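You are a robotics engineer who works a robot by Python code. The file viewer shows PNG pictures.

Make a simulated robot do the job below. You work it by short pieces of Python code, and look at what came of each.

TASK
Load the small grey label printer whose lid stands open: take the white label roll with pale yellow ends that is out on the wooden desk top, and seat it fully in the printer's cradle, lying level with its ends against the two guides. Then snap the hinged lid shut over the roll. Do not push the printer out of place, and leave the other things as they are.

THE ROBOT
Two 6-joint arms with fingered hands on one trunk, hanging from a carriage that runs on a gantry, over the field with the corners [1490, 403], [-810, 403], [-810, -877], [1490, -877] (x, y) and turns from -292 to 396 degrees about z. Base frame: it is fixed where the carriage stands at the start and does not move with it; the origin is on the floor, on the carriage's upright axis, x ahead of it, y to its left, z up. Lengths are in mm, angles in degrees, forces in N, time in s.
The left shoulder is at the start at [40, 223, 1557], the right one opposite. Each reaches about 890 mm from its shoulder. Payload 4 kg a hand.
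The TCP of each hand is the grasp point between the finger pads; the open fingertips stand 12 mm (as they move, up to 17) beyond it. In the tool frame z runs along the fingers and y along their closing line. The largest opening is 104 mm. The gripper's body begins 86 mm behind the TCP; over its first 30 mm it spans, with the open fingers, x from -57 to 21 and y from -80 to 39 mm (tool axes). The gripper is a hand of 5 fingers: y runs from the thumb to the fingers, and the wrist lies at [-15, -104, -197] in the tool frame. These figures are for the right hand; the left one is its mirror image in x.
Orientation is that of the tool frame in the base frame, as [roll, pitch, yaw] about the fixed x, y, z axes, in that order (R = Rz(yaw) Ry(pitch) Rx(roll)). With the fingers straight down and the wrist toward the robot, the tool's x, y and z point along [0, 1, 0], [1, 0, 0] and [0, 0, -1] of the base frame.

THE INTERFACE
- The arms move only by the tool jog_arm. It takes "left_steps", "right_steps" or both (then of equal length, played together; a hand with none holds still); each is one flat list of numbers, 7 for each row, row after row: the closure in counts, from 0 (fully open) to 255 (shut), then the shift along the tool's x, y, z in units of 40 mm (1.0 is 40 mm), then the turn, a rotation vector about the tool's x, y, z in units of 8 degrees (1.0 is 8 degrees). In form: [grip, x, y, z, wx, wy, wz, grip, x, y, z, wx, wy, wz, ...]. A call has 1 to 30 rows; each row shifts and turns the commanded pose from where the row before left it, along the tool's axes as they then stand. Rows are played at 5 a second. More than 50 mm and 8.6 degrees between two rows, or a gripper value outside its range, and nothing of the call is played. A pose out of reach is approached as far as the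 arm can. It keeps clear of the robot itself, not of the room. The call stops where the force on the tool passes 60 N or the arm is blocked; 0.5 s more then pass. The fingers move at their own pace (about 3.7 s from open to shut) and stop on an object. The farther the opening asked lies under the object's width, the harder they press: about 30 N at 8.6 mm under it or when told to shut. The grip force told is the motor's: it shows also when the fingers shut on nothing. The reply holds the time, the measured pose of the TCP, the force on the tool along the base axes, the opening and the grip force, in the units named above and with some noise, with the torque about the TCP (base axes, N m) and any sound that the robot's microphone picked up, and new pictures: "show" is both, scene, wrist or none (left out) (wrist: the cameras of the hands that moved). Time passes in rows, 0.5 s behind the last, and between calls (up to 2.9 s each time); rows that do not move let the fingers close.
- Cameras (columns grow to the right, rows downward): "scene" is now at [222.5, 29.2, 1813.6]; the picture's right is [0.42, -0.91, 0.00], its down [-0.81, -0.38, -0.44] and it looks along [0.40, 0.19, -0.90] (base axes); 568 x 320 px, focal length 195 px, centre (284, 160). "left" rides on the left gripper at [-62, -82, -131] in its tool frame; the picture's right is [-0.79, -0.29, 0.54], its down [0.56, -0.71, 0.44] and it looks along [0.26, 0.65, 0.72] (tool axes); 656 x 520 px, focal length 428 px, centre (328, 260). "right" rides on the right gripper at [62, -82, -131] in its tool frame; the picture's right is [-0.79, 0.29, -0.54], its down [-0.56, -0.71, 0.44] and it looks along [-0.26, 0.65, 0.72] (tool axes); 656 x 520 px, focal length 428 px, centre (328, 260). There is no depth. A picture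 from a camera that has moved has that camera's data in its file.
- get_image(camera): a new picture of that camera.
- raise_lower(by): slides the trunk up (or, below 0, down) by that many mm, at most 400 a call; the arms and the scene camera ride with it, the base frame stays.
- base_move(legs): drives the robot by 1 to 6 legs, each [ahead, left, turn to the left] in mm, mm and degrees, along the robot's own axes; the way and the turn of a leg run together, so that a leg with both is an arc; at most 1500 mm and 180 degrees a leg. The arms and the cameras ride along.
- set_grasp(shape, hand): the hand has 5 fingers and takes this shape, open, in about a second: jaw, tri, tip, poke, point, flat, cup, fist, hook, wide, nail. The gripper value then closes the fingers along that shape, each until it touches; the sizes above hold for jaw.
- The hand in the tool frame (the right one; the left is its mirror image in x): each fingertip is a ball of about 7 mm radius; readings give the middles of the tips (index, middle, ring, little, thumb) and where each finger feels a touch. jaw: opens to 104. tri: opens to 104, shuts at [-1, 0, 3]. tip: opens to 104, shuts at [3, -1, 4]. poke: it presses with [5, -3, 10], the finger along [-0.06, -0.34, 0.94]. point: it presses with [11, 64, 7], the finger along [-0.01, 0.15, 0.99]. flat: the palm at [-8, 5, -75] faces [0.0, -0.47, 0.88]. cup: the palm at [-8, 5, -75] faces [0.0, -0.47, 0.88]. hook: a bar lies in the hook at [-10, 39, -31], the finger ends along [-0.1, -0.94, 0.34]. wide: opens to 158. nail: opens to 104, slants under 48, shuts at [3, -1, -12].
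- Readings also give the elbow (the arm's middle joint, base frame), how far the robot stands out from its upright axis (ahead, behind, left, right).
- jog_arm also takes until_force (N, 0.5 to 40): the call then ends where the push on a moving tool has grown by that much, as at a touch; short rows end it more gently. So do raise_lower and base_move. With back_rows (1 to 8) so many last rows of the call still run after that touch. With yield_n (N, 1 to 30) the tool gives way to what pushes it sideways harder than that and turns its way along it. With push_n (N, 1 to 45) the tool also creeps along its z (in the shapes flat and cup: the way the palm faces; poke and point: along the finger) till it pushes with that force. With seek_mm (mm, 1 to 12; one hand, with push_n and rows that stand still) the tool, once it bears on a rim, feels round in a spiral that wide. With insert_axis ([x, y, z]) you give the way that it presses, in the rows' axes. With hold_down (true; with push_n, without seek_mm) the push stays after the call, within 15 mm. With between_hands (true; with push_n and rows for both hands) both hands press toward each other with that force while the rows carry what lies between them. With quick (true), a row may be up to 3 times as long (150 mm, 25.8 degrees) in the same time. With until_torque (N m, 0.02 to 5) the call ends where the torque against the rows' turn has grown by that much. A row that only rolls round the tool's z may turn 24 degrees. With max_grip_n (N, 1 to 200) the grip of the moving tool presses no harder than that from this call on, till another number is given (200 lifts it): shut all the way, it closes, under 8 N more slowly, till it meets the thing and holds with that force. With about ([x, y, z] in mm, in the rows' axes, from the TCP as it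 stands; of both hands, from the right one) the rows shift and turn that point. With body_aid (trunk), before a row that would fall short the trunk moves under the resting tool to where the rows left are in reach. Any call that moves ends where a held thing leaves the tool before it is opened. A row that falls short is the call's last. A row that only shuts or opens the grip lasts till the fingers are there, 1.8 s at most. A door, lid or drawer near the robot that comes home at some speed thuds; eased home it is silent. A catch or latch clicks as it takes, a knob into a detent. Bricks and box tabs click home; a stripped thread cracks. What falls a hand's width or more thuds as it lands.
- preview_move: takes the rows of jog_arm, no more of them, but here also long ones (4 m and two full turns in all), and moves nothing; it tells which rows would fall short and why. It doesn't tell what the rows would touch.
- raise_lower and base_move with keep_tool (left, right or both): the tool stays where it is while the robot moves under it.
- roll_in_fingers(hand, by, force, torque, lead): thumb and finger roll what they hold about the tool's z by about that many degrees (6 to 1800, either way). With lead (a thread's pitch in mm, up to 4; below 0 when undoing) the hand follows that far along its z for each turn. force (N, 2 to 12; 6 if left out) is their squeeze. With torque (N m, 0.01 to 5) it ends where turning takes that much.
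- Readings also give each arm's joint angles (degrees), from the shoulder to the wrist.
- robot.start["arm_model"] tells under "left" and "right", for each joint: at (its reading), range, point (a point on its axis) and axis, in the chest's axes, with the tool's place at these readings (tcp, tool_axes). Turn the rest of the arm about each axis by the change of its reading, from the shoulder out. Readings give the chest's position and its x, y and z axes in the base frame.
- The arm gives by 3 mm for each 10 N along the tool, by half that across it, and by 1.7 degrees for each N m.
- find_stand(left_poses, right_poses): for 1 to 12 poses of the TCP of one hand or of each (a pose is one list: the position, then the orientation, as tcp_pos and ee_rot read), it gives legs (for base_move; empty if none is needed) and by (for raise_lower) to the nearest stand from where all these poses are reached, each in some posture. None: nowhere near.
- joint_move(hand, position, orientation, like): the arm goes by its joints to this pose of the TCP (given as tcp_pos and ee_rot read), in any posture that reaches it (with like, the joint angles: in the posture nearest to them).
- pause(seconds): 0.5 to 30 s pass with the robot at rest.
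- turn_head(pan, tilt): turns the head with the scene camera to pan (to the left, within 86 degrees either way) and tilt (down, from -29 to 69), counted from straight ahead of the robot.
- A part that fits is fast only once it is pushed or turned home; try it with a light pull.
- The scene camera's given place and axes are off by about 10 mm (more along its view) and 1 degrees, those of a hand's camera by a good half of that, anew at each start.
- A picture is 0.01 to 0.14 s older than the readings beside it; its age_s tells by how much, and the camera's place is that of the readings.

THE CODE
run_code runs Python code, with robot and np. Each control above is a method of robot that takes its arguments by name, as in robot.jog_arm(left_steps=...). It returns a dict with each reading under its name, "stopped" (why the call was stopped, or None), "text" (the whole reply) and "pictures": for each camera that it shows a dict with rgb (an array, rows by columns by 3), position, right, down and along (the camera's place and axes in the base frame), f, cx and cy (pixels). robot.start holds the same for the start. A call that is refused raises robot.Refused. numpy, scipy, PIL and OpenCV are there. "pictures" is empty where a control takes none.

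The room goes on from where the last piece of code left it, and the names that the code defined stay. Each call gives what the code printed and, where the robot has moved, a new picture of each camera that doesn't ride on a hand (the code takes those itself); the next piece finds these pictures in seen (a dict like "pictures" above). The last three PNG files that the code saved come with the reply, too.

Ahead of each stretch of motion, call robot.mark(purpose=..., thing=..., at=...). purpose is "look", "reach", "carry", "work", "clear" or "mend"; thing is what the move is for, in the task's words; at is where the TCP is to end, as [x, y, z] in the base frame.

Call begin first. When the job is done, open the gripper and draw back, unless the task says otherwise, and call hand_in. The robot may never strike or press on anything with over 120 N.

Request:
begin()

```text
The code runs in /workdir/runs/start0.
clock: 0.0
left_tcp_pos: [275.5, 353.7, 980.9]
left_ee_rot: [179.9, 0.1, 89.9]
left_contact_force: [0.2, 0.3, 0.0]
left_moment: [0.04, -0.02, -0.03]
left_finger_gap: 103.6
left_finger_force: 0.1
left_shape: jaw
left_fingertips: [[-11.2, 57.1, 2.7], [10.2, 59.0, 4.3], [31.1, 59.0, 0.4], [55.8, 54.7, -17.5], [-0.3, -58.8, 1.7]]
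left_joint angles: [-36.5, 19.8, 0.0, 112.6, 8.8, -38.4, 12.1]
left_elbow: [-127.5, 342.9, 1278.7]
right_tcp_pos: [621.0, 49.5, 981.7]
right_ee_rot: [180.0, 0.0, 90.0]
right_contact_force: [0.5, -0.1, -0.6]
right_moment: [0.0, 0.0, -0.01]
right_finger_gap: 103.8
right_finger_force: 0.0
right_shape: jaw
right_fingertips: [[11.4, 57.6, 2.7], [-10.2, 59.1, 3.8], [-31.4, 58.6, 0.0], [-55.1, 55.6, -18.4], [-0.5, -59.3, 2.7]]
right_joint angles: [41.1, -18.7, 0.0, 26.5, 146.6, 35.6, -150.4]
right_elbow: [276.9, -111.4, 1330.4]
trunk travel left (down, up): [-730.0, 70.0]
robot x, y, heading: [-0.8, -1.3, 0.2]
stands out: [697.0, 197.0, 418.0, 293.0]
chest position: [-0.1, -0.1, 1558.5]
chest axes: [[1.0, 0.0, 0.0], [0.0, 1.0, 0.0], [0.0, 0.0, 1.0]]
head pan, tilt: [25.1, 63.7]
at 0 s; pictures: scene
```

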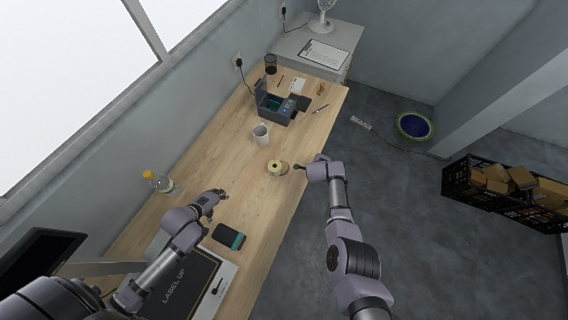

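```python
from PIL import Image
import json
print({k:v for k,v in robot.start.items() if k not in('pictures','text')})
P0={}
for c in ['scene','left','right']:
    r=robot.get_image(camera=c)
    P0[c]=r['pictures'][c]
    print(c,{k:v for k,v in P0[c].items() if k!='rgb'})
def save(p,name,scale=1,crop=None):
    im=Image.fromarray(np.array(p['rgb'],dtype=np.uint8))
    if crop: im=im.crop(crop)
    if scale!=1: im=im.resize((int(im.width*scale),int(im.height*scale)),Image.BICUBIC)
    im.save(name)
save(P0['scene'],'s.png',6,(200,40,370,200))
save(P0['left'],'l.png',1.5)
save(P0['right'],'r.png',1.5)
```

```text
{'stopped': None, 'clock': 0.0, 'left_tcp_pos': [275.5, 353.7, 980.9], 'left_ee_rot': [179.9, 0.1, 89.9], 'left_contact_force': [0.2, 0.3, 0.0], 'left_moment': [0.04, -0.02, -0.03], 'left_finger_gap': 103.6, 'left_finger_force': 0.1, 'left_shape': 'jaw', 'left_fingertips': [[-11.2, 57.1, 2.7], [10.2, 59.0, 4.3], [31.1, 59.0, 0.4], [55.8, 54.7, -17.5], [-0.3, -58.8, 1.7]], 'left_joint angles': [-36.5, 19.8, 0.0, 112.6, 8.8, -38.4, 12.1], 'left_elbow': [-127.5, 342.9, 1278.7], 'right_tcp_pos': [621.0, 49.5, 981.7], 'right_ee_rot': [180.0, 0.0, 90.0], 'right_contact_force': [0.5, -0.1, -0.6], 'right_moment': [0.0, 0.0, -0.01], 'right_finger_gap': 103.8, 'right_finger_force': 0.0, 'right_shape': 'jaw', 'right_fingertips': [[11.4, 57.6, 2.7], [-10.2, 59.1, 3.8], [-31.4, 58.6, 0.0], [-55.1, 55.6, -18.4], [-0.5, -59.3, 2.7]], 'right_joint angles': [41.1, -18.7, 0.0, 26.5, 146.6, 35.6, -150.4], 'right_elbow': [276.9, -111.4, 1330.4], 'trunk travel left (down, up)': [-730.0, 70.0], 'robot x, y, heading': [-0.8, -1.3, 0.2], 'stands out': [697.0, 197.0, 418.0, 293.0], 'chest position': [-0.1, -0.1, 1558.5], 'chest axes': [[1.0, 0.0, 0.0], [0.0, 1.0, 0.0], [0.0, 0.0, 1.0]],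 'head pan, tilt': [25.1, 63.7], 'arm_model': {'left': {'at': [-36.51, 19.82, 0.0, 112.56, 8.83, -38.44, 12.13], 'range': [[-66.0, 170.0], [-23.0, 147.0], [0.0, 0.0], [2.0, 144.0], [-164.0, 164.0], [-115.0, 115.0], [-172.0, 172.0]], 'point': [[40.0, 152.3, 0.0], [40.0, 223.0, 0.0], [-17.8, 258.0, -78.0], [-128.3, 339.7, -278.2], [-40.0, 336.3, -331.9], [171.4, 370.2, -378.4], [204.6, 370.2, -422.3]], 'axis': [[0.0, -1.0, 0.0], [0.8037, 0.0, -0.595], [0.0, 0.0, 0.0], [-0.2017, -0.9408, -0.2725], [-0.957, 0.1301, 0.2594], [-0.1673, -0.9777, -0.127], [-0.6022, -0.0007, 0.7984]], 'slides': [False, False, False, False, False, False, False], 'tcp': [276.0, 355.3, -575.6], 'tool_axes': [[-0.0005, 1.0, 0.0005], [1.0, 0.0005, 0.0004], [0.0004, 0.0005, -1.0]]}, 'right': {'at': [41.08, -18.73, 0.0, 26.52, 146.58, 35.56, -150.39], 'range': [[-66.0, 170.0], [-23.0, 147.0], [0.0, 0.0], [2.0, 144.0], [-164.0, 164.0], [-115.0, 115.0], [-172.0, 172.0]], 'point': [[40.0, -152.4, 0.0], [40.0, -223.0, 0.0], [104.2, -189.8, -73.7], [277.0, -112.5, -225.7], [353.3, -79.7, -287.3], [516.2, 35.0, -378.4], [549.3, 35.0, -422.4]], 'axis': [[0.0, -1.0, 0.0], [-0.7537, 0.0, -0.6572], [0.0, 0.0, 0.0], [0.2111, -0.947, -0.2421], [0.8934, 0.2874, -0.3453], [-0.3946, 0.8694, -0.2974], [0.6019, 0.0, -0.7986]], 'slides': [False, False, False, False, False, False, False], 'tcp': [620.7, 50.1, -575.7], 'tool_axes': [[0.0, 1.0, 0.0], [1.0, 0.0, 0.0001], [0.0001, 0.0, -1.0]]}}}
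scene {'position': array([ 222.5,   29.2, 1813.6]), 'right': array([ 0.4234, -0.9059,  0.    ]), 'down': array([-0.8123, -0.3797, -0.4428]), 'along': array([ 0.4012,  0.1875, -0.8966]), 'f': 195.4, 'cx': 284.0, 'cy': 160.0, 'age_s': 0.047}
left {'position': array([ 194.9,  292.9, 1112.8]), 'right': array([-0.2864, -0.7882, -0.5447]), 'down': array([-0.7069,  0.5575, -0.4353]), 'along': array([ 0.6467,  0.2604, -0.7169]), 'f': 427.6, 'cx': 328.0, 'cy': 260.0, 'age_s': 0.032}
right {'position': array([ 538.7,  112.7, 1112.5]), 'right': array([ 0.2879, -0.789 ,  0.5428]), 'down': array([-0.7065, -0.5576, -0.4358]), 'along': array([ 0.6465, -0.258 , -0.718 ]), 'f': 427.6, 'cx': 328.0, 'cy': 260.0, 'age_s': 0.031}
at 0 s; pictures: s.png, l.png, r.png
```

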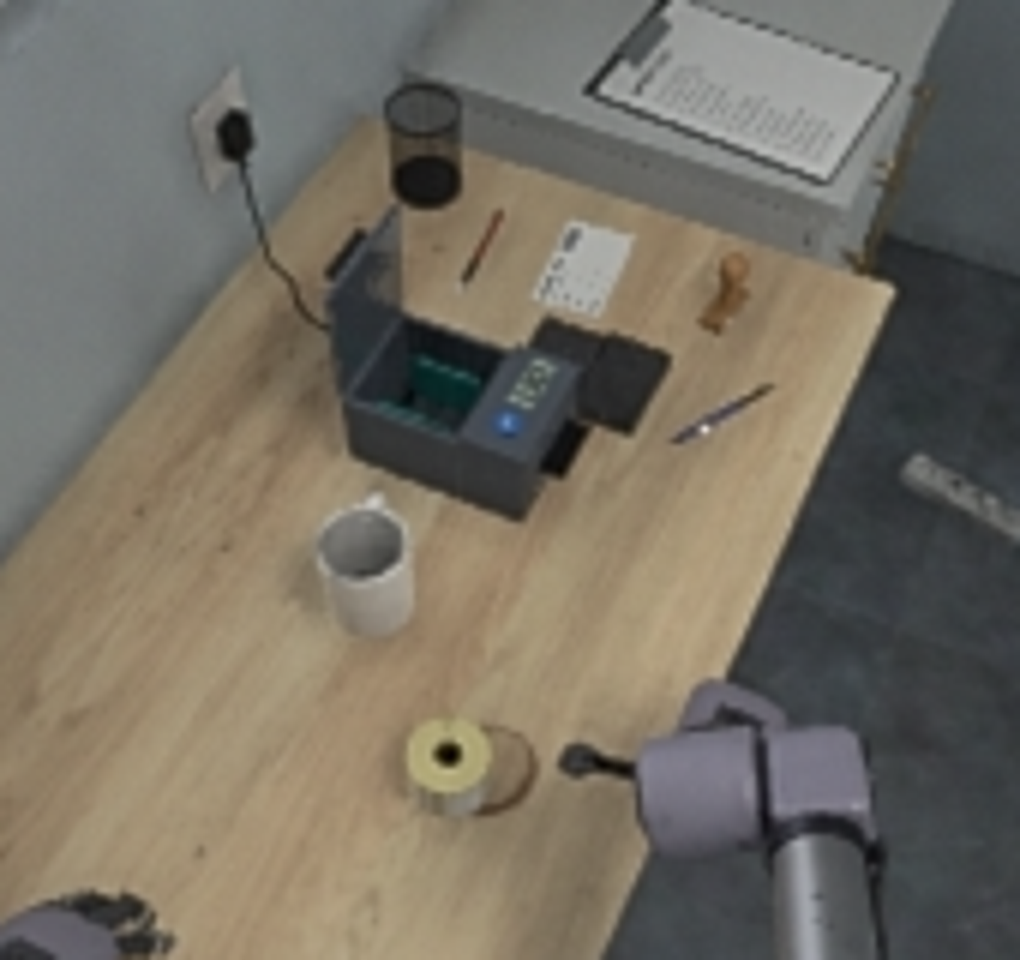

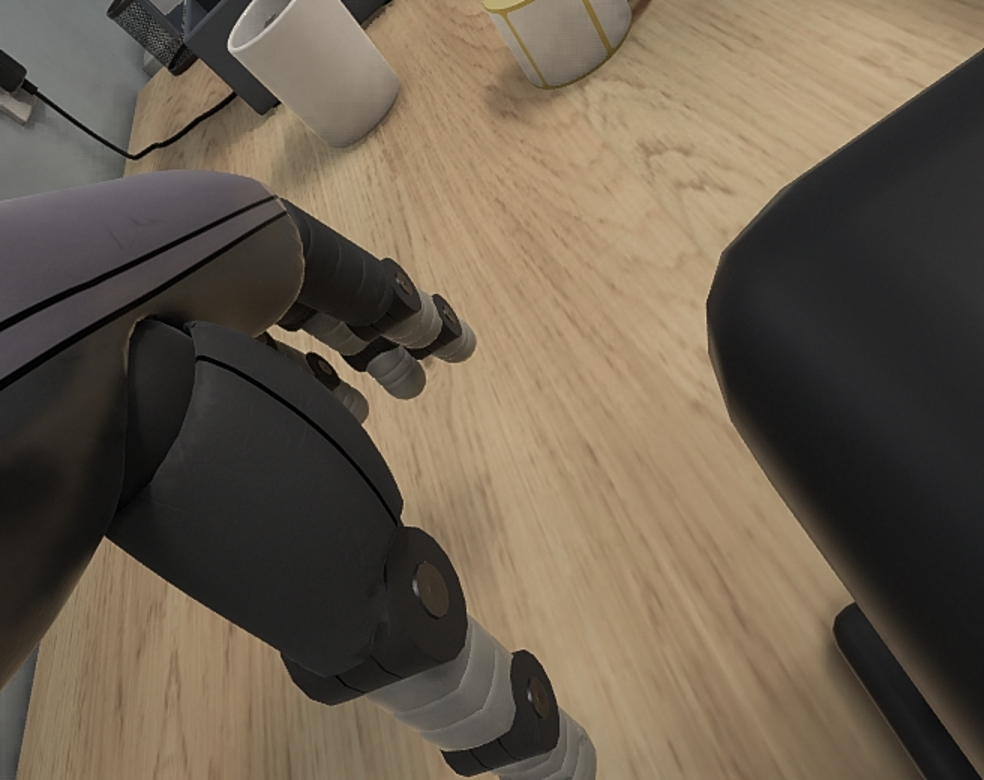

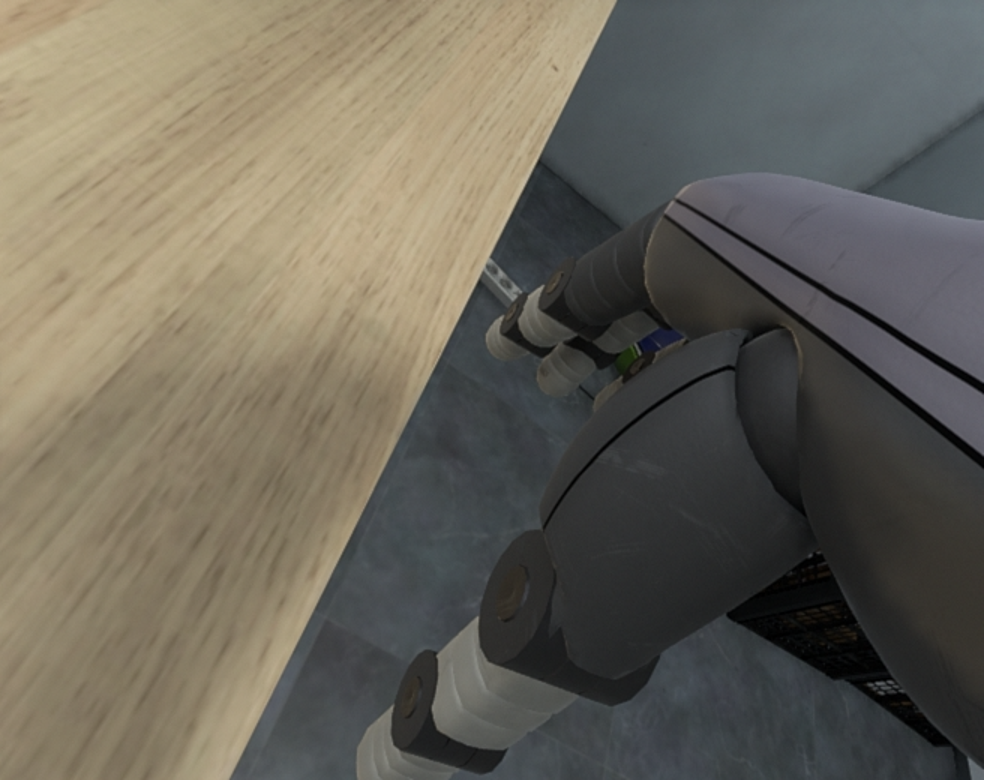

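```python
from scipy.spatial.transform import Rotation as Rot, Slerp
from PIL import ImageDraw
def avg(c,n=8):
    ps=[robot.get_image(camera=c)['pictures'][c] for i in range(n)]
    p=dict(ps[0]); p['rgb']=np.mean([q['rgb'].astype(float) for q in ps],0)
    for k in ['position','right','down','along']: p[k]=np.mean([q[k] for q in ps],0)
    return p
def ray(p,u,v):
    d=p['along']+p['right']*(u-p['cx'])/p['f']+p['down']*(v-p['cy'])/p['f']
    return np.array(p['position']),d/np.linalg.norm(d)
def onz(p,u,v,z):
    o,d=ray(p,u,v); return o+d*(z-o[2])/d[2]
def proj(p,X):
    d=np.array(X,float)-p['position']; z=d@p['along']
    return np.stack([p['cx']+p['f']*(d@p['right'])/z,p['cy']+p['f']*(d@p['down'])/z],-1)
def tri(*obs):
    A=np.zeros((3,3));b=np.zeros(3);L=[]
    for p,u,v in obs:
        o,d=ray(p,u,v);M=np.eye(3)-np.outer(d,d);A+=M;b+=M@o;L.append((o,M))
    X=np.linalg.solve(A,b)
    return X.round(1),[round(float(np.linalg.norm(M@(X-o))),1) for o,M in L]
def view(p,name,crop=None,scale=1,gamma=1,grid=10,pts=None,lines=None):
    a=255*(np.clip(np.array(p['rgb'],float),0,255)/255)**gamma
    im=Image.fromarray(a.astype(np.uint8))
    if crop is None: crop=(0,0,im.width,im.height)
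    im=im.crop(crop); im=im.resize((int(im.width*scale),int(im.height*scale)),Image.BICUBIC)
    d=ImageDraw.Draw(im)
    if grid:
        for u in range(-(-crop[0]//grid)*grid,crop[2],grid):
            x=(u-crop[0])*scale; d.line([x,0,x,6],fill='red'); d.text((x+2,6),str(u),fill='red')
        for v in range(-(-crop[1]//grid)*grid,crop[3],grid):
            y=(v-crop[1])*scale; d.line([0,y,6,y],fill='red'); d.text((8,y-4),str(v),fill='red')
    if pts is not None:
        for X in pts:
            u,v=proj(p,X); x=(u-crop[0])*scale;y=(v-crop[1])*scale
            d.ellipse([x-2,y-2,x+2,y+2],outline='magenta')
    if lines is not None:
        for L in lines:
            q=(proj(p,np.array(L))-np.array(crop[:2]))*scale
            d.line([tuple(a) for a in q],fill='magenta',width=1)
    im.save(name)
np.set_printoptions(precision=2,suppress=True)
S0=avg('scene',12); L0=avg('left',4); R0=avg('right',4)
view(S0,'a.png',(245,65,320,135),14,0.7,5)
view(S0,'b.png',(245,115,305,185),14,1,5)
view(L0,'c.png',(60,0,460,140),3,0.8,20)
```

```text
at 0 s; pictures: a.png, b.png, c.png
```

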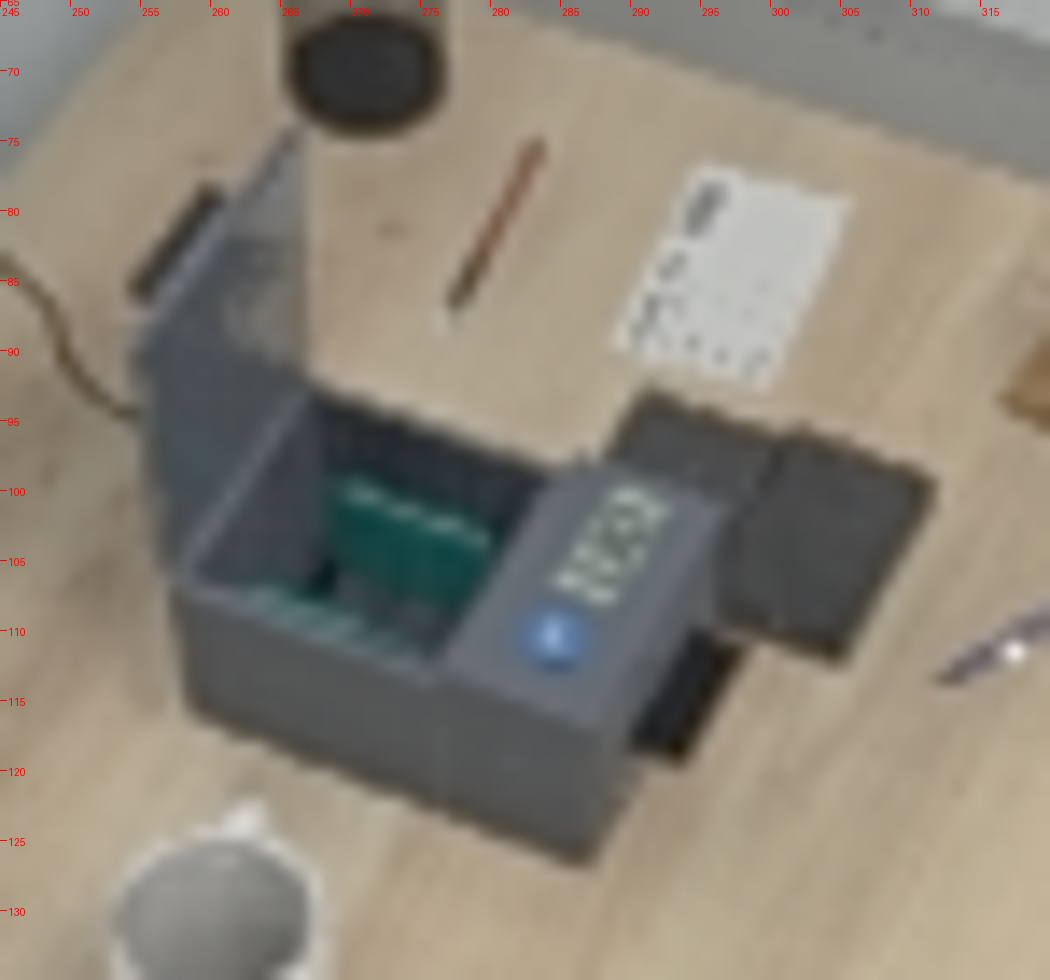

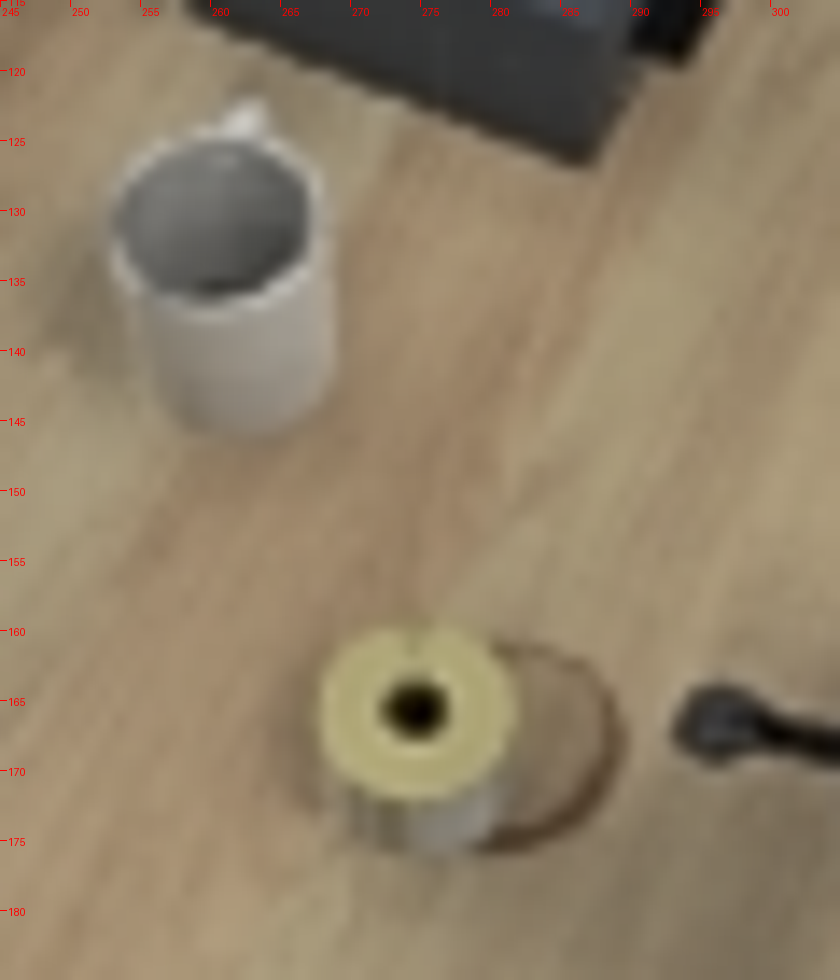

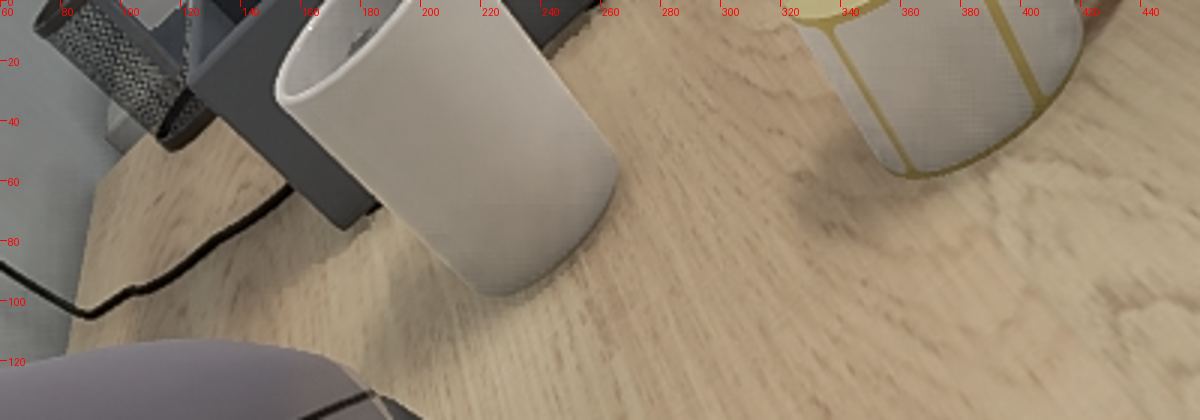

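```python
print(tri((S0,257,106.3),(L0,122.5,29)))
print(tri((S0,258.5,115.7),(L0,174.5,76.5)))
for z in [800,820,840,860]:
    print(z)
    print(' roll bottom L',[onz(L0,*q,z)[:2] for q in [(355,56),(364,59),(386,54),(407,37),(419,19),(421,5)]])
    print(' roll bottom S',onz(S0,275,176,z), 'top',onz(S0,274.7,165.7,z+55))
    print(' edge R',[onz(R0,u/1.5,v/1.5,z)[:2] for u,v in [(617,0),(231,779)]])
    print(' edge S',[onz(S0,200+u/6,40+v/6,z)[:2] for u,v in [(895,290),(730,670),(605,958)]])
```

```text
(array([821.1, 472.5, 994.1]), [2.0, 2.0])
(array([822. , 473.2, 913.3]), [0.9, 0.9])
800
 roll bottom L [array([750.66, 261.06]), array([730.05, 254.78]), array([705.44, 230.94]), array([704.71, 199.69]), array([718.91, 174.93]), array([741.41, 160.62])]
 roll bottom S [564.96 244.48 800.  ] top [599.14 260.59 855.  ]
 edge R [array([1557.65,   47.25]), array([564.9 ,  41.25])]
 edge S [array([1382.63,   63.22]), array([820.07,  62.77]), array([502.77,  62.47])]
820
 roll bottom L [array([715.13, 263.09]), array([695.83, 257.22]), array([672.8 , 234.91]), array([672.11, 205.65]), array([685.41, 182.48]), array([706.47, 169.08])]
 roll bottom S [558.21 240.24 820.  ] top [591.28 255.76 875.  ]
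 edge R [array([1492.44,   51.44]), array([563.22,  45.82])]
 edge S [array([1359.74,   62.55]), array([808.28,  62.1 ]), array([497.24,  61.81])]
840
 roll bottom L [array([679.59, 265.13]), array([661.61, 259.65]), array([640.15, 238.87]), array([639.52, 211.61]), array([651.9 , 190.02]), array([671.52, 177.53])]
 roll bottom S [551.45 235.99 840.  ] top [583.42 250.93 895.  ]
 edge R [array([1427.22,   55.63]), array([561.54,  50.39])]
 edge S [array([1336.85,   61.88]), array([796.49,  61.44]), array([491.71,  61.16])]
860
 roll bottom L [array([644.06, 267.16]), array([627.4 , 262.09]), array([607.51, 242.83]), array([606.92, 217.57]), array([618.4 , 197.56]), array([636.58, 185.99])]
 roll bottom S [544.69 231.74 860.  ] top [575.56 246.1  915.  ]
 edge R [array([1362.01,   59.82]), array([559.87,  54.96])]
 edge S [array([1313.96,   61.2 ]), array([784.7 ,  60.78]), array([486.18,  60.5 ])]
at 0 s; pictures: none, as the robot has not moved
```

```python
view(S0,'a.png',(0,130,300,320),4,0.7,10,pts=[L0['position'],[275.5,353.7,981]])
view(L0,'b.png',None,1.6,0.55,50)
ZD=911
for n,q,z in [('nb',(258.5,115.7),ZD),('nf',(286.8,126.7),ZD),('nbT',(257,106.3),994),('nfT',(287.3,116.8),994),('ffT',(297,101),994),('fbT',(266.6,92),994),('cav nf',(276,112.5),994),('cav ff',(284.5,98.5),994),('button',(284.6,110.5),996),('mug',(260.3,130.5),1005),('bottle',(172,189),ZD),('desk back',(200+365/6,40+118/6),ZD),('pencup',(271,70),ZD)]:
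    print(n,onz(S0,*q,z))
for z in [950,1000,1050,1080]:
    print(z,[onz(S0,*q,z)[:2] for q in [(219,223),(246,235),(238,251),(211,237)]],[onz(L0,u/1.5,v/1.5,z)[:2] for u,v in [(984,50),(780,190),(710,300),(730,420),(984,745)]])
```

```text
nb [823.44 473.36 911.  ]
nf [822.34 292.16 911.  ]
nbT [821.07 470.28 994.  ]
nfT [825.82 292.05 994.  ]
ffT [947.28 289.06 994.  ]
fbT [935.78 471.07 994.  ]
cav nf [826.41 358.4  994.  ]
cav ff [934.63 358.98 994.  ]
button [856.5  321.99 996.  ]
mug [ 682.94  374.86 1005.  ]
bottle [258.1  639.23 911.  ]
desk back [1258.44  689.89  911.  ]
pencup [1196.15  579.97  911.  ]
950 [array([221.22, 333.66]), array([228.23, 205.66]), array([162.38, 204.56]), array([160.35, 332.61])] [array([339.29, 177.69]), array([340.5 , 240.19]), array([320.45, 276.31]), array([282.83, 291.86]), array([199.13, 288.68])]
1000 [array([221.29, 316.03]), array([227.9 , 195.45]), array([165.86, 194.4 ]), array([163.95, 315.05])] [array([294.94, 213.07]), array([295.79, 256.38]), array([281.89, 281.4 ]), array([255.82, 292.18]), array([197.83, 289.98])]
1050 [array([221.37, 298.41]), array([227.57, 185.23]), array([169.34, 184.25]), array([167.55, 297.48])] [array([250.6 , 248.46]), array([251.07, 272.57]), array([243.33, 286.5 ]), array([228.82, 292.5 ]), array([196.53, 291.27])]
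1080 [array([221.41, 287.83]), array([227.37, 179.1 ]), array([171.43, 178.16]), array([169.71, 286.94])] [array([223.99, 269.69]), array([224.24, 282.28]), array([220.2 , 289.56]), array([212.62, 292.69]), array([195.75, 292.05])]
at 0 s; pictures: a.png, b.png
```

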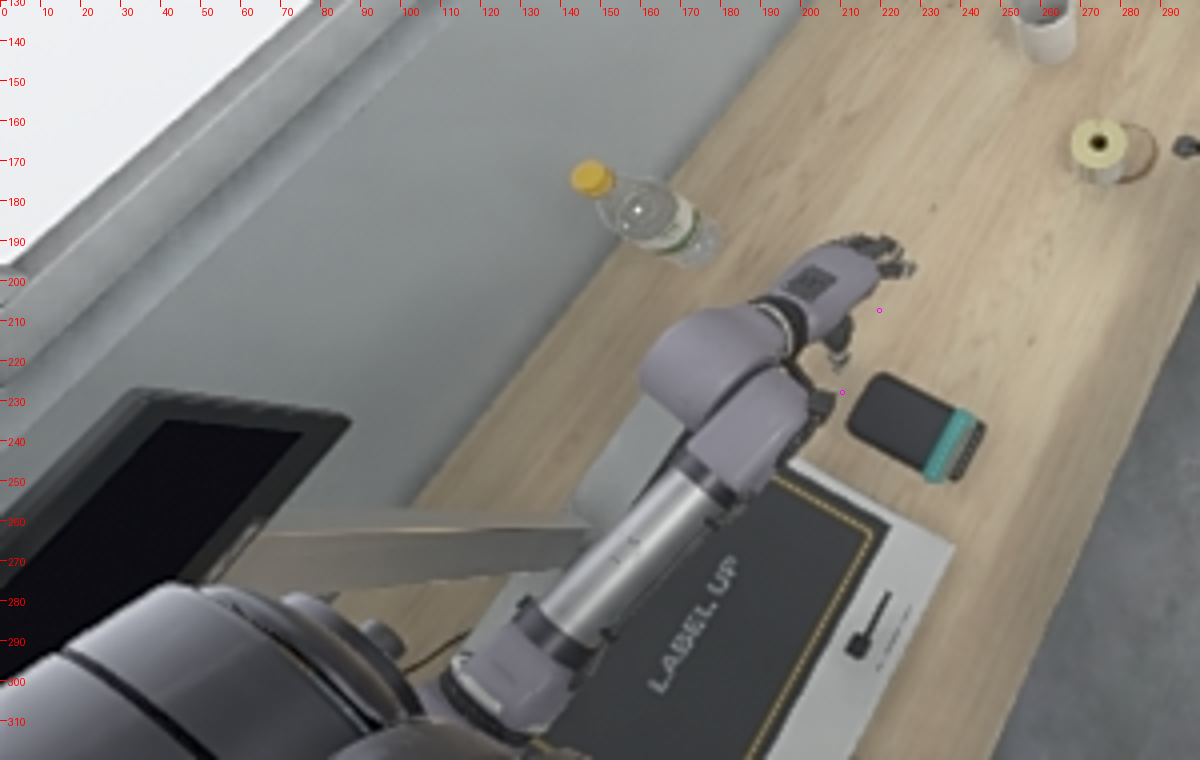

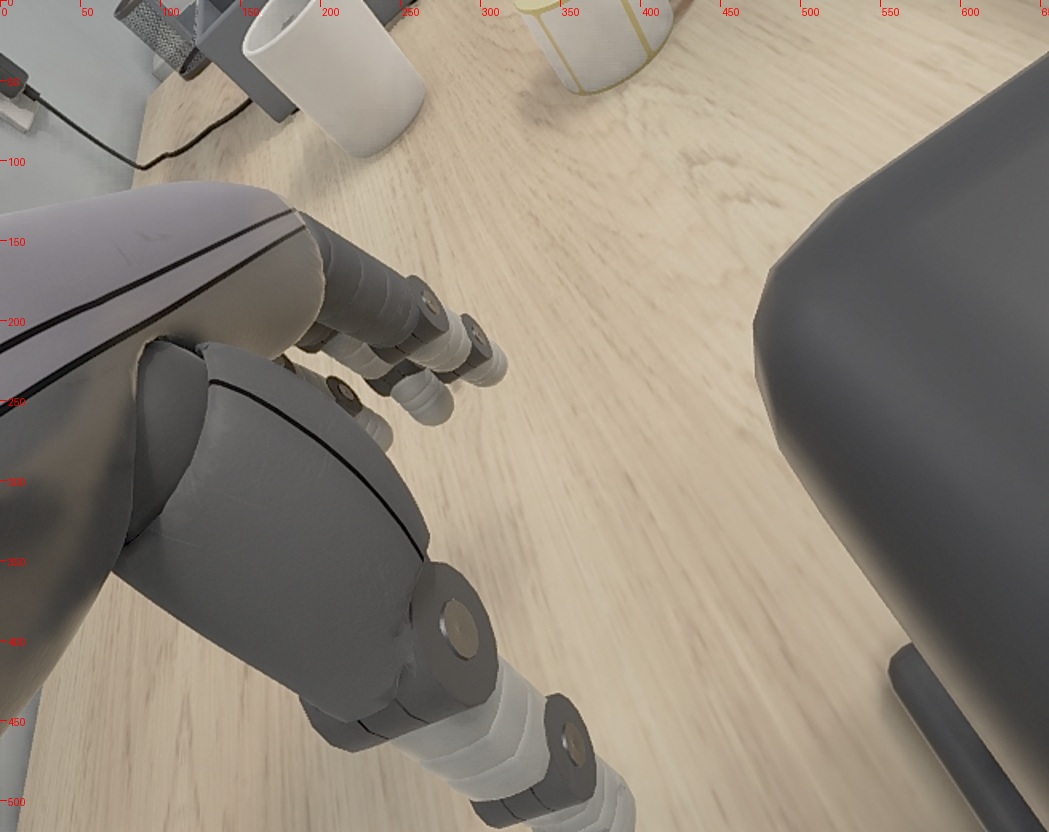

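```python
from scipy.optimize import least_squares
AM=robot.start['arm_model']
def fk(hand,q):
    m=AM[hand]; R=np.eye(3); t=np.zeros(3); pts=[]
    for i in range(7):
        ax=np.array(m['axis'][i]); p=np.array(m['point'][i]); pts.append(R@p+t)
        if np.linalg.norm(ax)<.5: continue
        Ri=Rot.from_rotvec(ax/np.linalg.norm(ax)*np.radians(q[i]-m['at'][i])).as_matrix()
        t=t+R@(p-Ri@p); R=R@Ri
    return R@np.array(m['tcp'])+t, R@np.array(m['tool_axes']).T, pts
def Rz(a): return Rot.from_euler('z',a,degrees=True).as_matrix()
def Rx(a): return Rot.from_euler('x',a,degrees=True).as_matrix()
def Ry(a): return Rot.from_euler('y',a,degrees=True).as_matrix()
IDX=[0,1,3,4,5,6]
def ik(hand,P,R,stand,q0):
    x,y,h,cz=stand; B=Rz(h); Pl=B.T@(np.array(P)-[x,y,cz]); Rl=B.T@R
    rg=np.array(AM[hand]['range'])[IDX]
    def full(v): q=np.zeros(7); q[IDX]=v; return q
    def f(v):
        p,r,_=fk(hand,full(v)); return np.r_[p-Pl,200*Rot.from_matrix(r@Rl.T).as_rotvec()]
    s=least_squares(f,np.clip(np.array(q0,float)[IDX],rg[:,0]+.1,rg[:,1]-.1),bounds=(rg[:,0],rg[:,1]),max_nfev=60)
    return full(s.x),np.linalg.norm(s.fun)
RD=np.array([[0,1,0],[1,0,0],[0,0,-1.]]).T   # fingers down, y=+X
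def Rgrasp(phi,th):
    z=np.array([np.cos(np.radians(th)),0,-np.sin(np.radians(th))]); y=np.array([0,-1.,0]); return Rz(phi)@np.c_[np.cross(y,z),y,z]
def Rins(th,lean=0,yaw=0):
    z=np.array([np.sin(np.radians(th)),0,-np.cos(np.radians(th))]); y=np.array([0,1.,0]); return Rz(yaw)@Rx(lean)@np.c_[np.cross(y,z),y,z]
for stand in [(450,-60,50,1558),(450,-60,60,1500),(500,-120,70,1500),(550,-150,90,1500),(400,-30,45,1480)]:
    print(stand)
    for seed in ([41,-18,0,26,146,35,-150],[0,10,0,80,0,-30,0]):
        for n,P,R in [('g90',[557,237,945],Rgrasp(90,27)),('g120',[557,237,945],Rgrasp(120,27)),('above',[881,414,1080],Rins(27,5)),('seat',[881,414,955],Rins(27,5)),('lid',[881,490,1100],Rins(0)),('press',[881,365,1000],Rins(0))]:
            q,e=ik('right',P,R,stand,seed); print('  ',n,q.round(0),round(e,1))
        print()
```

```text
(450, -60, 50, 1558)
   g90 [ -26.  -23.    0.   63.  164.  -30. -116.] 24.7
   g120 [-25. -23.   0.  80.  92. -26. -56.] 5.0
   above [  61.  -19.    0.    2.  130.   27. -172.] 72.1
   seat [  50.  -13.    0.    2.  128.    6. -172.] 3.8
   lid [  64.  -18.    0.    2.  152.   28. -172.] 84.4
   press [  53.  -13.    0.    2.  146.   21. -172.] 99.2

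   g90 [ -26.  -23.    0.   63.  164.  -30. -116.] 24.7
   g120 [-25. -23.   0.  80.  92. -26. -56.] 5.0
   above [ 26. -23.   0.  62. -11. -42. -43.] 29.7
   seat [  37.  -14.    0.    9. -114.   -6.   68.] 0.0
   lid [ 61. -20.   0.  12.   8. -40. -30.] 4.0
   press [ 29. -15.   0.  54.   9. -54. -40.] 0.0

(450, -60, 60, 1500)
   g90 [ -34.  -23.    0.   82.  164.  -23. -111.] 38.9
   g120 [-33. -23.   0.  95.  93. -24. -50.] 19.0
   above [  17.  -18.    0.   78.  122.   37. -172.] 114.8
   seat [  55.   -8.    0.    2.  134.   19. -172.] 66.3
   lid [  71.  -10.    0.    2.  160.   43. -172.] 103.2
   press [  60.   -7.    0.    2.  154.   40. -172.] 138.4

   g90 [ -34.  -23.    0.   82.  164.  -23. -111.] 38.9
   g120 [-33. -23.   0.  95.  93. -24. -50.] 19.0
   above [ 19. -22.   0.  83. -23. -54. -35.] 0.0
   seat [ 20. -17.   0.  59. -27. -32. -23.] 0.0
   lid [ 43. -13.   0.  58.   5. -68. -24.] 0.0
   press [ 20.  -8.   0.  80.  11. -68. -31.] 0.0

(500, -120, 70, 1500)
   g90 [ -29.  -23.    0.   82.  164.  -17. -107.] 74.2
   g120 [-27. -23.   0.  83. 137. -16. -91.] 18.5
   above [  20.  -13.    0.   80.  131.   47. -172.] 94.5
   seat [  23.   -8.    0.   59.  135.   34. -172.] 50.7
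   lid [  72.   -5.    0.    2.  164.   43. -172.] 87.4
   press [  60.   -3.    0.    2.  160.   42. -172.] 126.4

   g90 [ -29.  -23.    0.   82.  164.  -17. -107.] 74.2
   g120 [-27. -23.   0.  83. 137. -16. -91.] 18.5
   above [ 21. -19.   0.  80. -29. -54. -22.] 0.0
   seat [ 21. -14.   0.  55. -38. -32.  -4.] 0.0
   lid [ 44.  -9.   0.  58.   3. -66. -16.] 0.0
   press [ 19.  -6.   0.  81.   7. -65. -21.] 0.0

(550, -150, 90, 1500)
   g90 [-26. -23.   0.  98. 122.  17. -55.] 101.4
   g120 [-28. -23.   0.  97. 125.   3. -72.] 23.3
   above [   9.   15.    0.  103.  164.   66. -172.] 43.8
   seat [  10.   10.    0.   81.  157.   48. -172.] 20.7
   lid [  30.    9.    0.   81.  164.   73. -172.] 88.6
   press [   4.   11.    0.   98.  164.   63. -168.] 87.0

   g90 [-26. -23.   0.  98. 122.  17. -55.] 101.4
   g120 [-28. -23.   0.  97. 125.   3. -72.] 23.3
   above [ 13.  -4.   0.  93. -28. -63.  -6.] 0.0
   seat [ 11.  -2.   0.  70. -36. -42.  10.] 0.0
   lid [ 30.   8.   0.  80.   8. -73.  -1.] 0.0
   press [  5.  10.   0.  96.  10. -64.   1.] 0.0

(400, -30, 45, 1480)
   g90 [-35. -23.   0.  84. 147. -26. -99.] 36.3
   g120 [-31. -23.   0.  99.  70. -39. -32.] 25.0
   above [  68.  -21.    0.    2.  130.   37. -172.] 103.2
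   seat [  56.  -15.    0.    2.  126.   12. -172.] 48.1
   lid [  72.  -20.    0.    2.  154.   37. -172.] 107.3
   press [  61.  -15.    0.    2.  147.   34. -172.] 132.9

   g90 [-35. -23.   0.  84. 147. -26. -99.] 36.3
   g120 [-31. -23.   0.  99.  70. -39. -32.] 25.0
   above [ 30. -23.   0.  73.  -4. -57. -51.] 33.3
   seat [ 28. -23.   0.  48. -18. -30. -39.] 2.2
   lid [ 60. -21.   0.  29.   9. -58. -32.] 0.0
   press [ 32. -15.   0.  65.  10. -68. -42.] 0.0
at 0 s; pictures: none, as the robot has not moved
```

```python
import time, itertools
def jac_ik(hand,P,R,stand,q0,it=25):
    x,y,h,cz=stand; B=Rz(h); Pl=B.T@(np.array(P)-[x,y,cz]); Rl=B.T@R
    m=AM[hand]; q=np.array(q0,float)
    AX=np.array(m['axis']); PT=np.array(m['point']); T0=np.array(m['tool_axes']).T
    for k in range(it):
        Rm=np.eye(3); t=np.zeros(3); ax=[];pp=[]
        for i in IDX:
            a=AX[i]/np.linalg.norm(AX[i]); ax.append(Rm@a); pp.append(Rm@PT[i]+t)
            an=np.radians(q[i]-m['at'][i]); K=np.array([[0,-a[2],a[1]],[a[2],0,-a[0]],[-a[1],a[0],0]])
            Ri=np.eye(3)+np.sin(an)*K+(1-np.cos(an))*K@K
            t=t+Rm@(PT[i]-Ri@PT[i]); Rm=Rm@Ri
        p=Rm@m['tcp']+t; r=Rm@T0
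        e=np.r_[Pl-p,200*Rot.from_matrix(Rl@r.T).as_rotvec()]
        if np.linalg.norm(e)<.3: break
        ax=np.array(ax);pp=np.array(pp)
        J=np.r_[np.cross(ax,p-pp).T,200*ax.T]
        dq=np.degrees(np.linalg.solve(J.T@J+30*np.eye(6),J.T@e)); dq*=min(1,20/np.abs(dq).max())
        q[IDX]+=dq
    return q,np.linalg.norm(e)
def interp(P0,R0,P1,R1,n):
    rv=Rot.from_matrix(R1@R0.T).as_rotvec()
    return [(np.array(P0)+(np.array(P1)-np.array(P0))*s,Rot.from_rotvec(rv*s).as_matrix()@R0) for s in np.arange(1,n+1)/n]
rg=np.array(AM['right']['range'])
def evalstand(stand,phi,verbose=False):
    K=[([881,365,1000],Rins(0)),([881,490,1110],Rins(0)),([881,414,955],Rins(27,5)),([881,414,1080],Rins(27,5)),([557,237,1040],Rgrasp(phi,27)),([557,237,945],Rgrasp(phi,27))]
    q=[10,0,0,80,0,-60,0]; mg=1e9
    for i,(P,R) in enumerate(K):
        for Pp,Rr in (interp(*K[i-1],P,R,6) if i==4 else [(P,R)]):
            q,e=jac_ik('right',Pp,Rr,stand,q)
            if e>1: return -99
            mg=min(mg,(q-rg[:,0])[IDX].min(),(rg[:,1]-q)[IDX].min(),abs(q[5]),q[3]-15)
            if verbose: print(q.round(0))
            if mg<0 and not verbose: return mg
    return mg
t=time.time();res=[]
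for x,y,h,cz,phi in itertools.product([400,480,560],[-150,-70,10],[60,75,90],[1450,1558],[75,95,115,135,155]):
    res.append((evalstand((x,y,h,cz),phi),x,y,h,cz,phi))
res.sort(reverse=True); print(time.time()-t)
for r in res[:30]: print(np.round(r))
```

```text
2.0564146041870117
[  22.  400.   10.   75. 1558.  155.]
[  22.  400.  -70.   90. 1558.  155.]
[  22.  400. -150.   90. 1558.  155.]
[  20.  400.  -70.   75. 1558.  155.]
[  16.  400.   10.   90. 1558.  155.]
[  16.  400. -150.   90. 1450.  155.]
[  15.  480.   10.   90. 1558.  155.]
[  14.  400.   10.   75. 1558.  135.]
[  12.  480.  -70.   90. 1558.  155.]
[  12.  400.  -70.   75. 1450.  155.]
[  12.  480. -150.   90. 1558.  155.]
[  11.  400.   10.   60. 1558.  155.]
[  10.  400. -150.   75. 1450.  155.]
[   8.  480.   10.   75. 1558.  155.]
[   8.  400.  -70.   90. 1450.  155.]
[   7.  400.  -70.   75. 1558.  135.]
[   7.  400.  -70.   60. 1558.  155.]
[   7.  400.   10.   60. 1450.  155.]
[   6.  400.   10.   60. 1558.  135.]
[   4.  480.  -70.   75. 1558.  155.]
[   4.  400.   10.   75. 1450.  155.]
[   3.  400. -150.   90. 1450.  135.]
[   2.  480. -150.   75. 1558.  155.]
[   2.  400.  -70.   90. 1450.  135.]
[   2.  480. -150.   90. 1450.  155.]
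[   1.  400.   10.   75. 1450.  135.]
[   0.  480.  -70.   90. 1450.  155.]
[  -0.  480. -150.   90. 1450.   95.]
[  -0.  480.  -70.   75. 1558.   75.]
[  -0.  560.  -70.   90. 1450.   75.]
at 0 s; pictures: none, as the robot has not moved
```

```python
res=[]
for x,y,h,cz,phi in itertools.product([360,420,480,540],[-150,-90,-30],[65,75,85],[1558],[150,165,180]):
    res.append((evalstand((x,y,h,cz),phi),x,y,h,cz,phi))
res.sort(reverse=True)
for r in res[:14]: print(np.round(r))
ST=(440,-80,80,1558)
print(evalstand(ST,170,True))
Pl=np.array([860,250,1140.]); Rl=Rz(55)@RD
print('look',jac_ik('right',Pl,Rl,ST,[10,0,0,80,0,-60,0]))
Prob=Rz(ST[2]).T@(Pl-[ST[0],ST[1],0]); print(Prob)
def campose(P,R,hand='right'):
    return dict(position=P+R@[62,-82,-131],right=R@[-.789,.288,-.543],down=R@[-.558,-.7065,.436],along=R@[-.258,.6465,.718],f=427.6,cx=328,cy=260)
c=campose(Pl,Rl); print(c['position'],proj(c,[[823,291,994],[940,291,994],[823,472,994],[940,472,994],[823,490,1105],[940,490,1105],[935,359,994]]))
for P in ([330,330,1150],[300,354,1140],[350,300,1150]):
    q,e=jac_ik('left',P,RD,(0,0,0,1558),robot.start['left_joint angles']); print(q,e,fk('left',q)[2][3])
```

```text
[  27.  420.  -90.   85. 1558.  180.]
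[  27.  420.  -90.   85. 1558.  165.]
[  26.  360.  -30.   85. 1558.  180.]
[  26.  360.  -30.   85. 1558.  165.]
[  25.  360.  -30.   75. 1558.  180.]
[  25.  360.  -30.   75. 1558.  165.]
[  25.  360.  -30.   75. 1558.  150.]
[  24.  420.  -30.   85. 1558.  180.]
[  24.  420.  -30.   75. 1558.  180.]
[  23.  360.  -90.   85. 1558.  180.]
[  23.  360.  -90.   85. 1558.  165.]
[  23.  360.  -90.   85. 1558.  150.]
[  23.  420.  -30.   75. 1558.  165.]
[  23.  420.  -30.   85. 1558.  165.]
[  6.  15.   0.  84.  23. -55. -14.]
[ 29.  10.   0.  73.  18. -67. -14.]
[ 12.   2.   0.  59. -29. -27.   3.]
[  9.   2.   0.  89. -16. -52. -13.]
[  4.   1.   0.  99.  -4. -59. -10.]
[ -2.   1.   0. 106.   8. -62.  -6.]
[ -8.   1.   0. 111.  20. -62.  -1.]
[-14.   1.   0. 113.  33. -59.   2.]
[-20.   0.   0. 113.  48. -54.   0.]
[-24.  -1.   0. 109.  66. -51.  -6.]
[-16.   1.   0.  85.  82. -46. -27.]
21.978889187406875
look (array([-11.51,  13.25,   0.  , 125.59,  -5.41, -81.46,  30.74]), np.float64(0.038086711698501585))
[ 397.92 -356.32 1140.  ]
[ 762.18  218.39 1271.  ] [[137.4  355.75]
 [299.71 343.85]
 [126.52 125.66]
 [262.6  155.08]
 [163.04 -19.15]
 [321.87  47.06]
 [278.81 264.06]]
[-29.7   29.58   0.   139.01  12.01 -69.94  23.36] 0.18044582293168582 [ -82.    392.88 -274.95]
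[-44.61  48.03   0.   137.97   7.72 -53.84  43.15] 0.04200926508535798 [-100.07  478.88 -185.05]
[-20.68  12.8    0.   137.52   6.92 -79.26   9.57] 0.004193479054430773 [ -50.24  299.25 -324.63]
at 0 s; pictures: none, as the robot has not moved
```

```python
last={'r':robot.start}
def pose(hand='right',r=None):
    r=r or last['r']
    return np.array(r[hand+'_tcp_pos'],float),Rot.from_euler('xyz',r[hand+'_ee_rot'],degrees=True).as_matrix()
def rows_from(P,R,path,grip):
    out=[]
    g=np.broadcast_to(grip,len(path))
    for (P1,R1),gi in zip(path,g):
        d=R.T@(P1-P)/40; w=np.degrees(Rot.from_matrix(R.T@R1).as_rotvec())/8
        out+= [float(gi),*map(float,d),*map(float,w)]; P,R=P1,R1
    return out
def line(P0,R0,P1,R1,mm=40,deg=7.5):
    n=int(max(1,np.ceil(np.linalg.norm(np.array(P1)-P0)/mm),np.ceil(np.degrees(Rot.from_matrix(R1@R0.T).magnitude())/deg)))
    return interp(P0,R0,P1,R1,n)
def rep(r,hand='right'):
    last['r']=r
    print('\n'.join(l for l in r['text'].split('\n') if not l.startswith('left_' if hand=='right' else 'right_') and not l.startswith(('chest axes','stands','trunk'))))
ST=(430,-70,80,1558)
robot.mark(purpose='reach',thing='label roll',at=[350,320,1150])
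P,R=pose('left')
path=line(P,R,P+[10,0,70],R)+line(P+[10,0,70],R,[350,320,1150],R)
r=robot.jog_arm(left_steps=rows_from(P,R,path,0)); rep(r,'left')
Prob=Rz(ST[2]).T@(Pl-[ST[0],ST[1],0]); Rrob=Rz(ST[2]).T@Rl
q,e=jac_ik('right',Pl,Rl,ST,[10,0,0,80,0,-60,0])
robot.mark(purpose='reach',thing='label roll',at=Prob.tolist())
r=robot.joint_move(hand='right',position=Prob.tolist(),orientation=Rot.from_matrix(Rrob).as_euler('xyz',degrees=True).tolist(),like=q.tolist()); rep(r)
```

```text
clock: 1.7
left_tcp_pos: [351.1, 321.8, 1152.0]
left_ee_rot: [179.9, 0.1, 90.0]
left_contact_force: [-0.6, -0.3, -0.1]
left_moment: [0.01, 0.0, 0.01]
left_finger_gap: 103.6
left_finger_force: 0.1
left_shape: jaw
left_fingertips: [[-11.2, 57.1, 2.7], [10.2, 59.0, 4.3], [31.1, 59.0, 0.4], [55.8, 54.7, -17.5], [-0.3, -58.8, 1.7]]
left_joint angles: [-22.9, 22.8, 0.0, 137.2, 11.6, -75.7, 17.1]
left_elbow: [-55.4, 355.5, 1253.1]
left joints allow a turn about the tool's z of: [110.0, -60.0]
the left upper arm leant on something, up to 8 N
robot x, y, heading: [-0.8, -1.3, 0.2]
chest position: [-0.1, -0.1, 1558.5]
head pan, tilt: [25.1, 63.7]
clock: 6.2
right_tcp_pos: [390.1, -369.0, 1140.4]
right_ee_rot: [179.9, -0.1, 65.1]
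right_contact_force: [-0.7, -0.9, 0.1]
right_moment: [0.02, -0.02, 0.0]
right_finger_gap: 103.9
right_finger_force: 0.1
right_shape: jaw
right_fingertips: [[11.4, 57.6, 2.7], [-10.2, 59.1, 3.8], [-31.4, 58.6, 0.0], [-55.1, 55.6, -18.4], [-0.5, -59.3, 2.7]]
right_joint angles: [-14.0, 18.0, 0.0, 126.8, -2.4, -80.4, 34.2]
right_elbow: [-10.6, -327.6, 1235.8]
robot x, y, heading: [-0.8, -1.3, 0.2]
chest position: [-0.1, -0.1, 1558.4]
head pan, tilt: [25.1, 63.7]
at 6 s; pictures: scene
```

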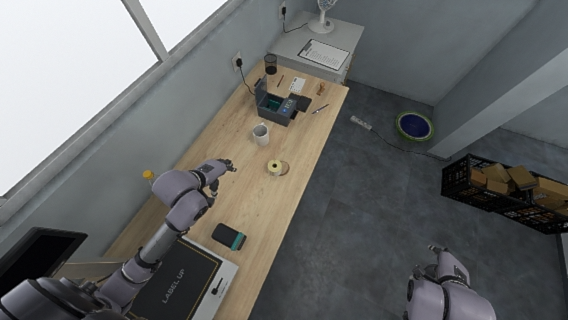

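```python
print(r['text'])
S1=avg('scene',12); L1=avg('left',4)
d=np.abs(S1['rgb']-S0['rgb']).mean(2)
a=np.concatenate([S0['rgb'][190:,:200],S1['rgb'][190:,:200]],0)
b=np.concatenate([np.repeat(np.clip(d[190:,:200,None]*5,0,255),3,2)]*1,0)
Image.fromarray((255*(np.concatenate([a,b],0)/255)**.6).astype(np.uint8)).resize((800,1560),Image.BICUBIC).save('a.png')
view(L1,'b.png',None,2,0.8,20)
q=robot.start['left_joint angles']
for P,R in path:
    q,e=jac_ik('left',P,R,(0,0,0,1558),q); print(P,q,fk('left',q)[2][3]+[0,0,1558])
for z in [1200,1300,1400,1500]:
    print(z,[onz(S0,*q,z)[:2] for q in [(88,235),(34,227),(50,275),(65,261),(60,278)]])
print([onz(S0,*q,950) for q in [(147,262),(140,272)]])
```

```text
clock: 6.2
left_tcp_pos: [351.0, 322.1, 1151.6]
left_ee_rot: [179.9, 0.1, 89.9]
left_contact_force: [0.9, 0.6, 0.3]
left_moment: [-0.03, -0.02, 0.01]
left_finger_gap: 103.6
left_finger_force: 0.0
left_shape: jaw
left_fingertips: [[-11.2, 57.1, 2.7], [10.2, 59.0, 4.3], [31.1, 59.0, 0.4], [55.8, 54.7, -17.5], [-0.3, -58.8, 1.7]]
left_joint angles: [-23.0, 22.9, 0.0, 137.2, 11.6, -75.5, 17.2]
left_elbow: [-58.1, 359.8, 1254.8]
right_tcp_pos: [390.1, -369.0, 1140.4]
right_ee_rot: [179.9, -0.1, 65.1]
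right_contact_force: [-0.7, -0.9, 0.1]
right_moment: [0.02, -0.02, 0.0]
right_finger_gap: 103.9
right_finger_force: 0.1
right_shape: jaw
right_fingertips: [[11.4, 57.6, 2.7], [-10.2, 59.1, 3.8], [-31.4, 58.6, 0.0], [-55.1, 55.6, -18.4], [-0.5, -59.3, 2.7]]
right_joint angles: [-14.0, 18.0, 0.0, 126.8, -2.4, -80.4, 34.2]
right_elbow: [-10.6, -327.6, 1235.8]
trunk travel left (down, up): [-730.0, 70.0]
robot x, y, heading: [-0.8, -1.3, 0.2]
stands out: [458.0, 127.0, 425.0, 451.0]
chest position: [-0.1, -0.1, 1558.4]
chest axes: [[1.0, 0.0, 0.0], [0.0, 1.0, 0.0], [0.0, 0.0, 1.0]]
head pan, tilt: [25.1, 63.7]
[ 280.5  353.7 1015.9] [-38.14  22.86   0.   118.87   8.57 -42.78  15.85] [-132.04  356.71 1289.93]
[ 285.5  353.7 1050.9] [-39.59  27.18   0.   124.94   8.43 -47.06  20.78] [-131.78  380.23 1302.83]
[ 301.62  345.27 1075.68] [-36.79  26.98   0.   128.7    9.18 -53.42  20.55] [-119.45  379.16 1294.31]
[ 317.75  336.85 1100.45] [-33.15  26.18   0.   132.03  10.04 -60.2   19.79] [-103.55  374.84 1282.9 ]
[ 333.88  328.43 1125.22] [-28.63  24.64   0.   134.84  10.84 -67.43  18.48] [ -83.32  366.48 1268.96]
[ 350.  320. 1150.] [-23.26  22.29   0.   137.06  11.33 -75.05  16.64] [ -57.96  353.54 1253.53]
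1200 [array([ 29.61, 576.  ]), array([-22.74, 741.07]), array([-87.11, 585.37]), array([-46.39, 577.96]), array([-80.46, 554.61])]
1300 [array([ 61.04, 486.88]), array([ 17.22, 625.05]), array([-36.65, 494.73]), array([ -2.57, 488.53]), array([-31.08, 468.98])]
1400 [array([ 92.48, 397.77]), array([ 57.19, 509.04]), array([ 13.8 , 404.09]), array([ 41.25, 399.1 ]), array([ 18.29, 383.35])]
1500 [array([123.92, 308.66]), array([ 97.16, 393.02]), array([ 64.26, 313.45]), array([ 85.07, 309.66]), array([ 67.66, 297.73])]
[array([-22.31, 507.38, 950.  ]), array([-60.08, 507.74, 950.  ])]
at 6 s; pictures: a.png, b.png
```

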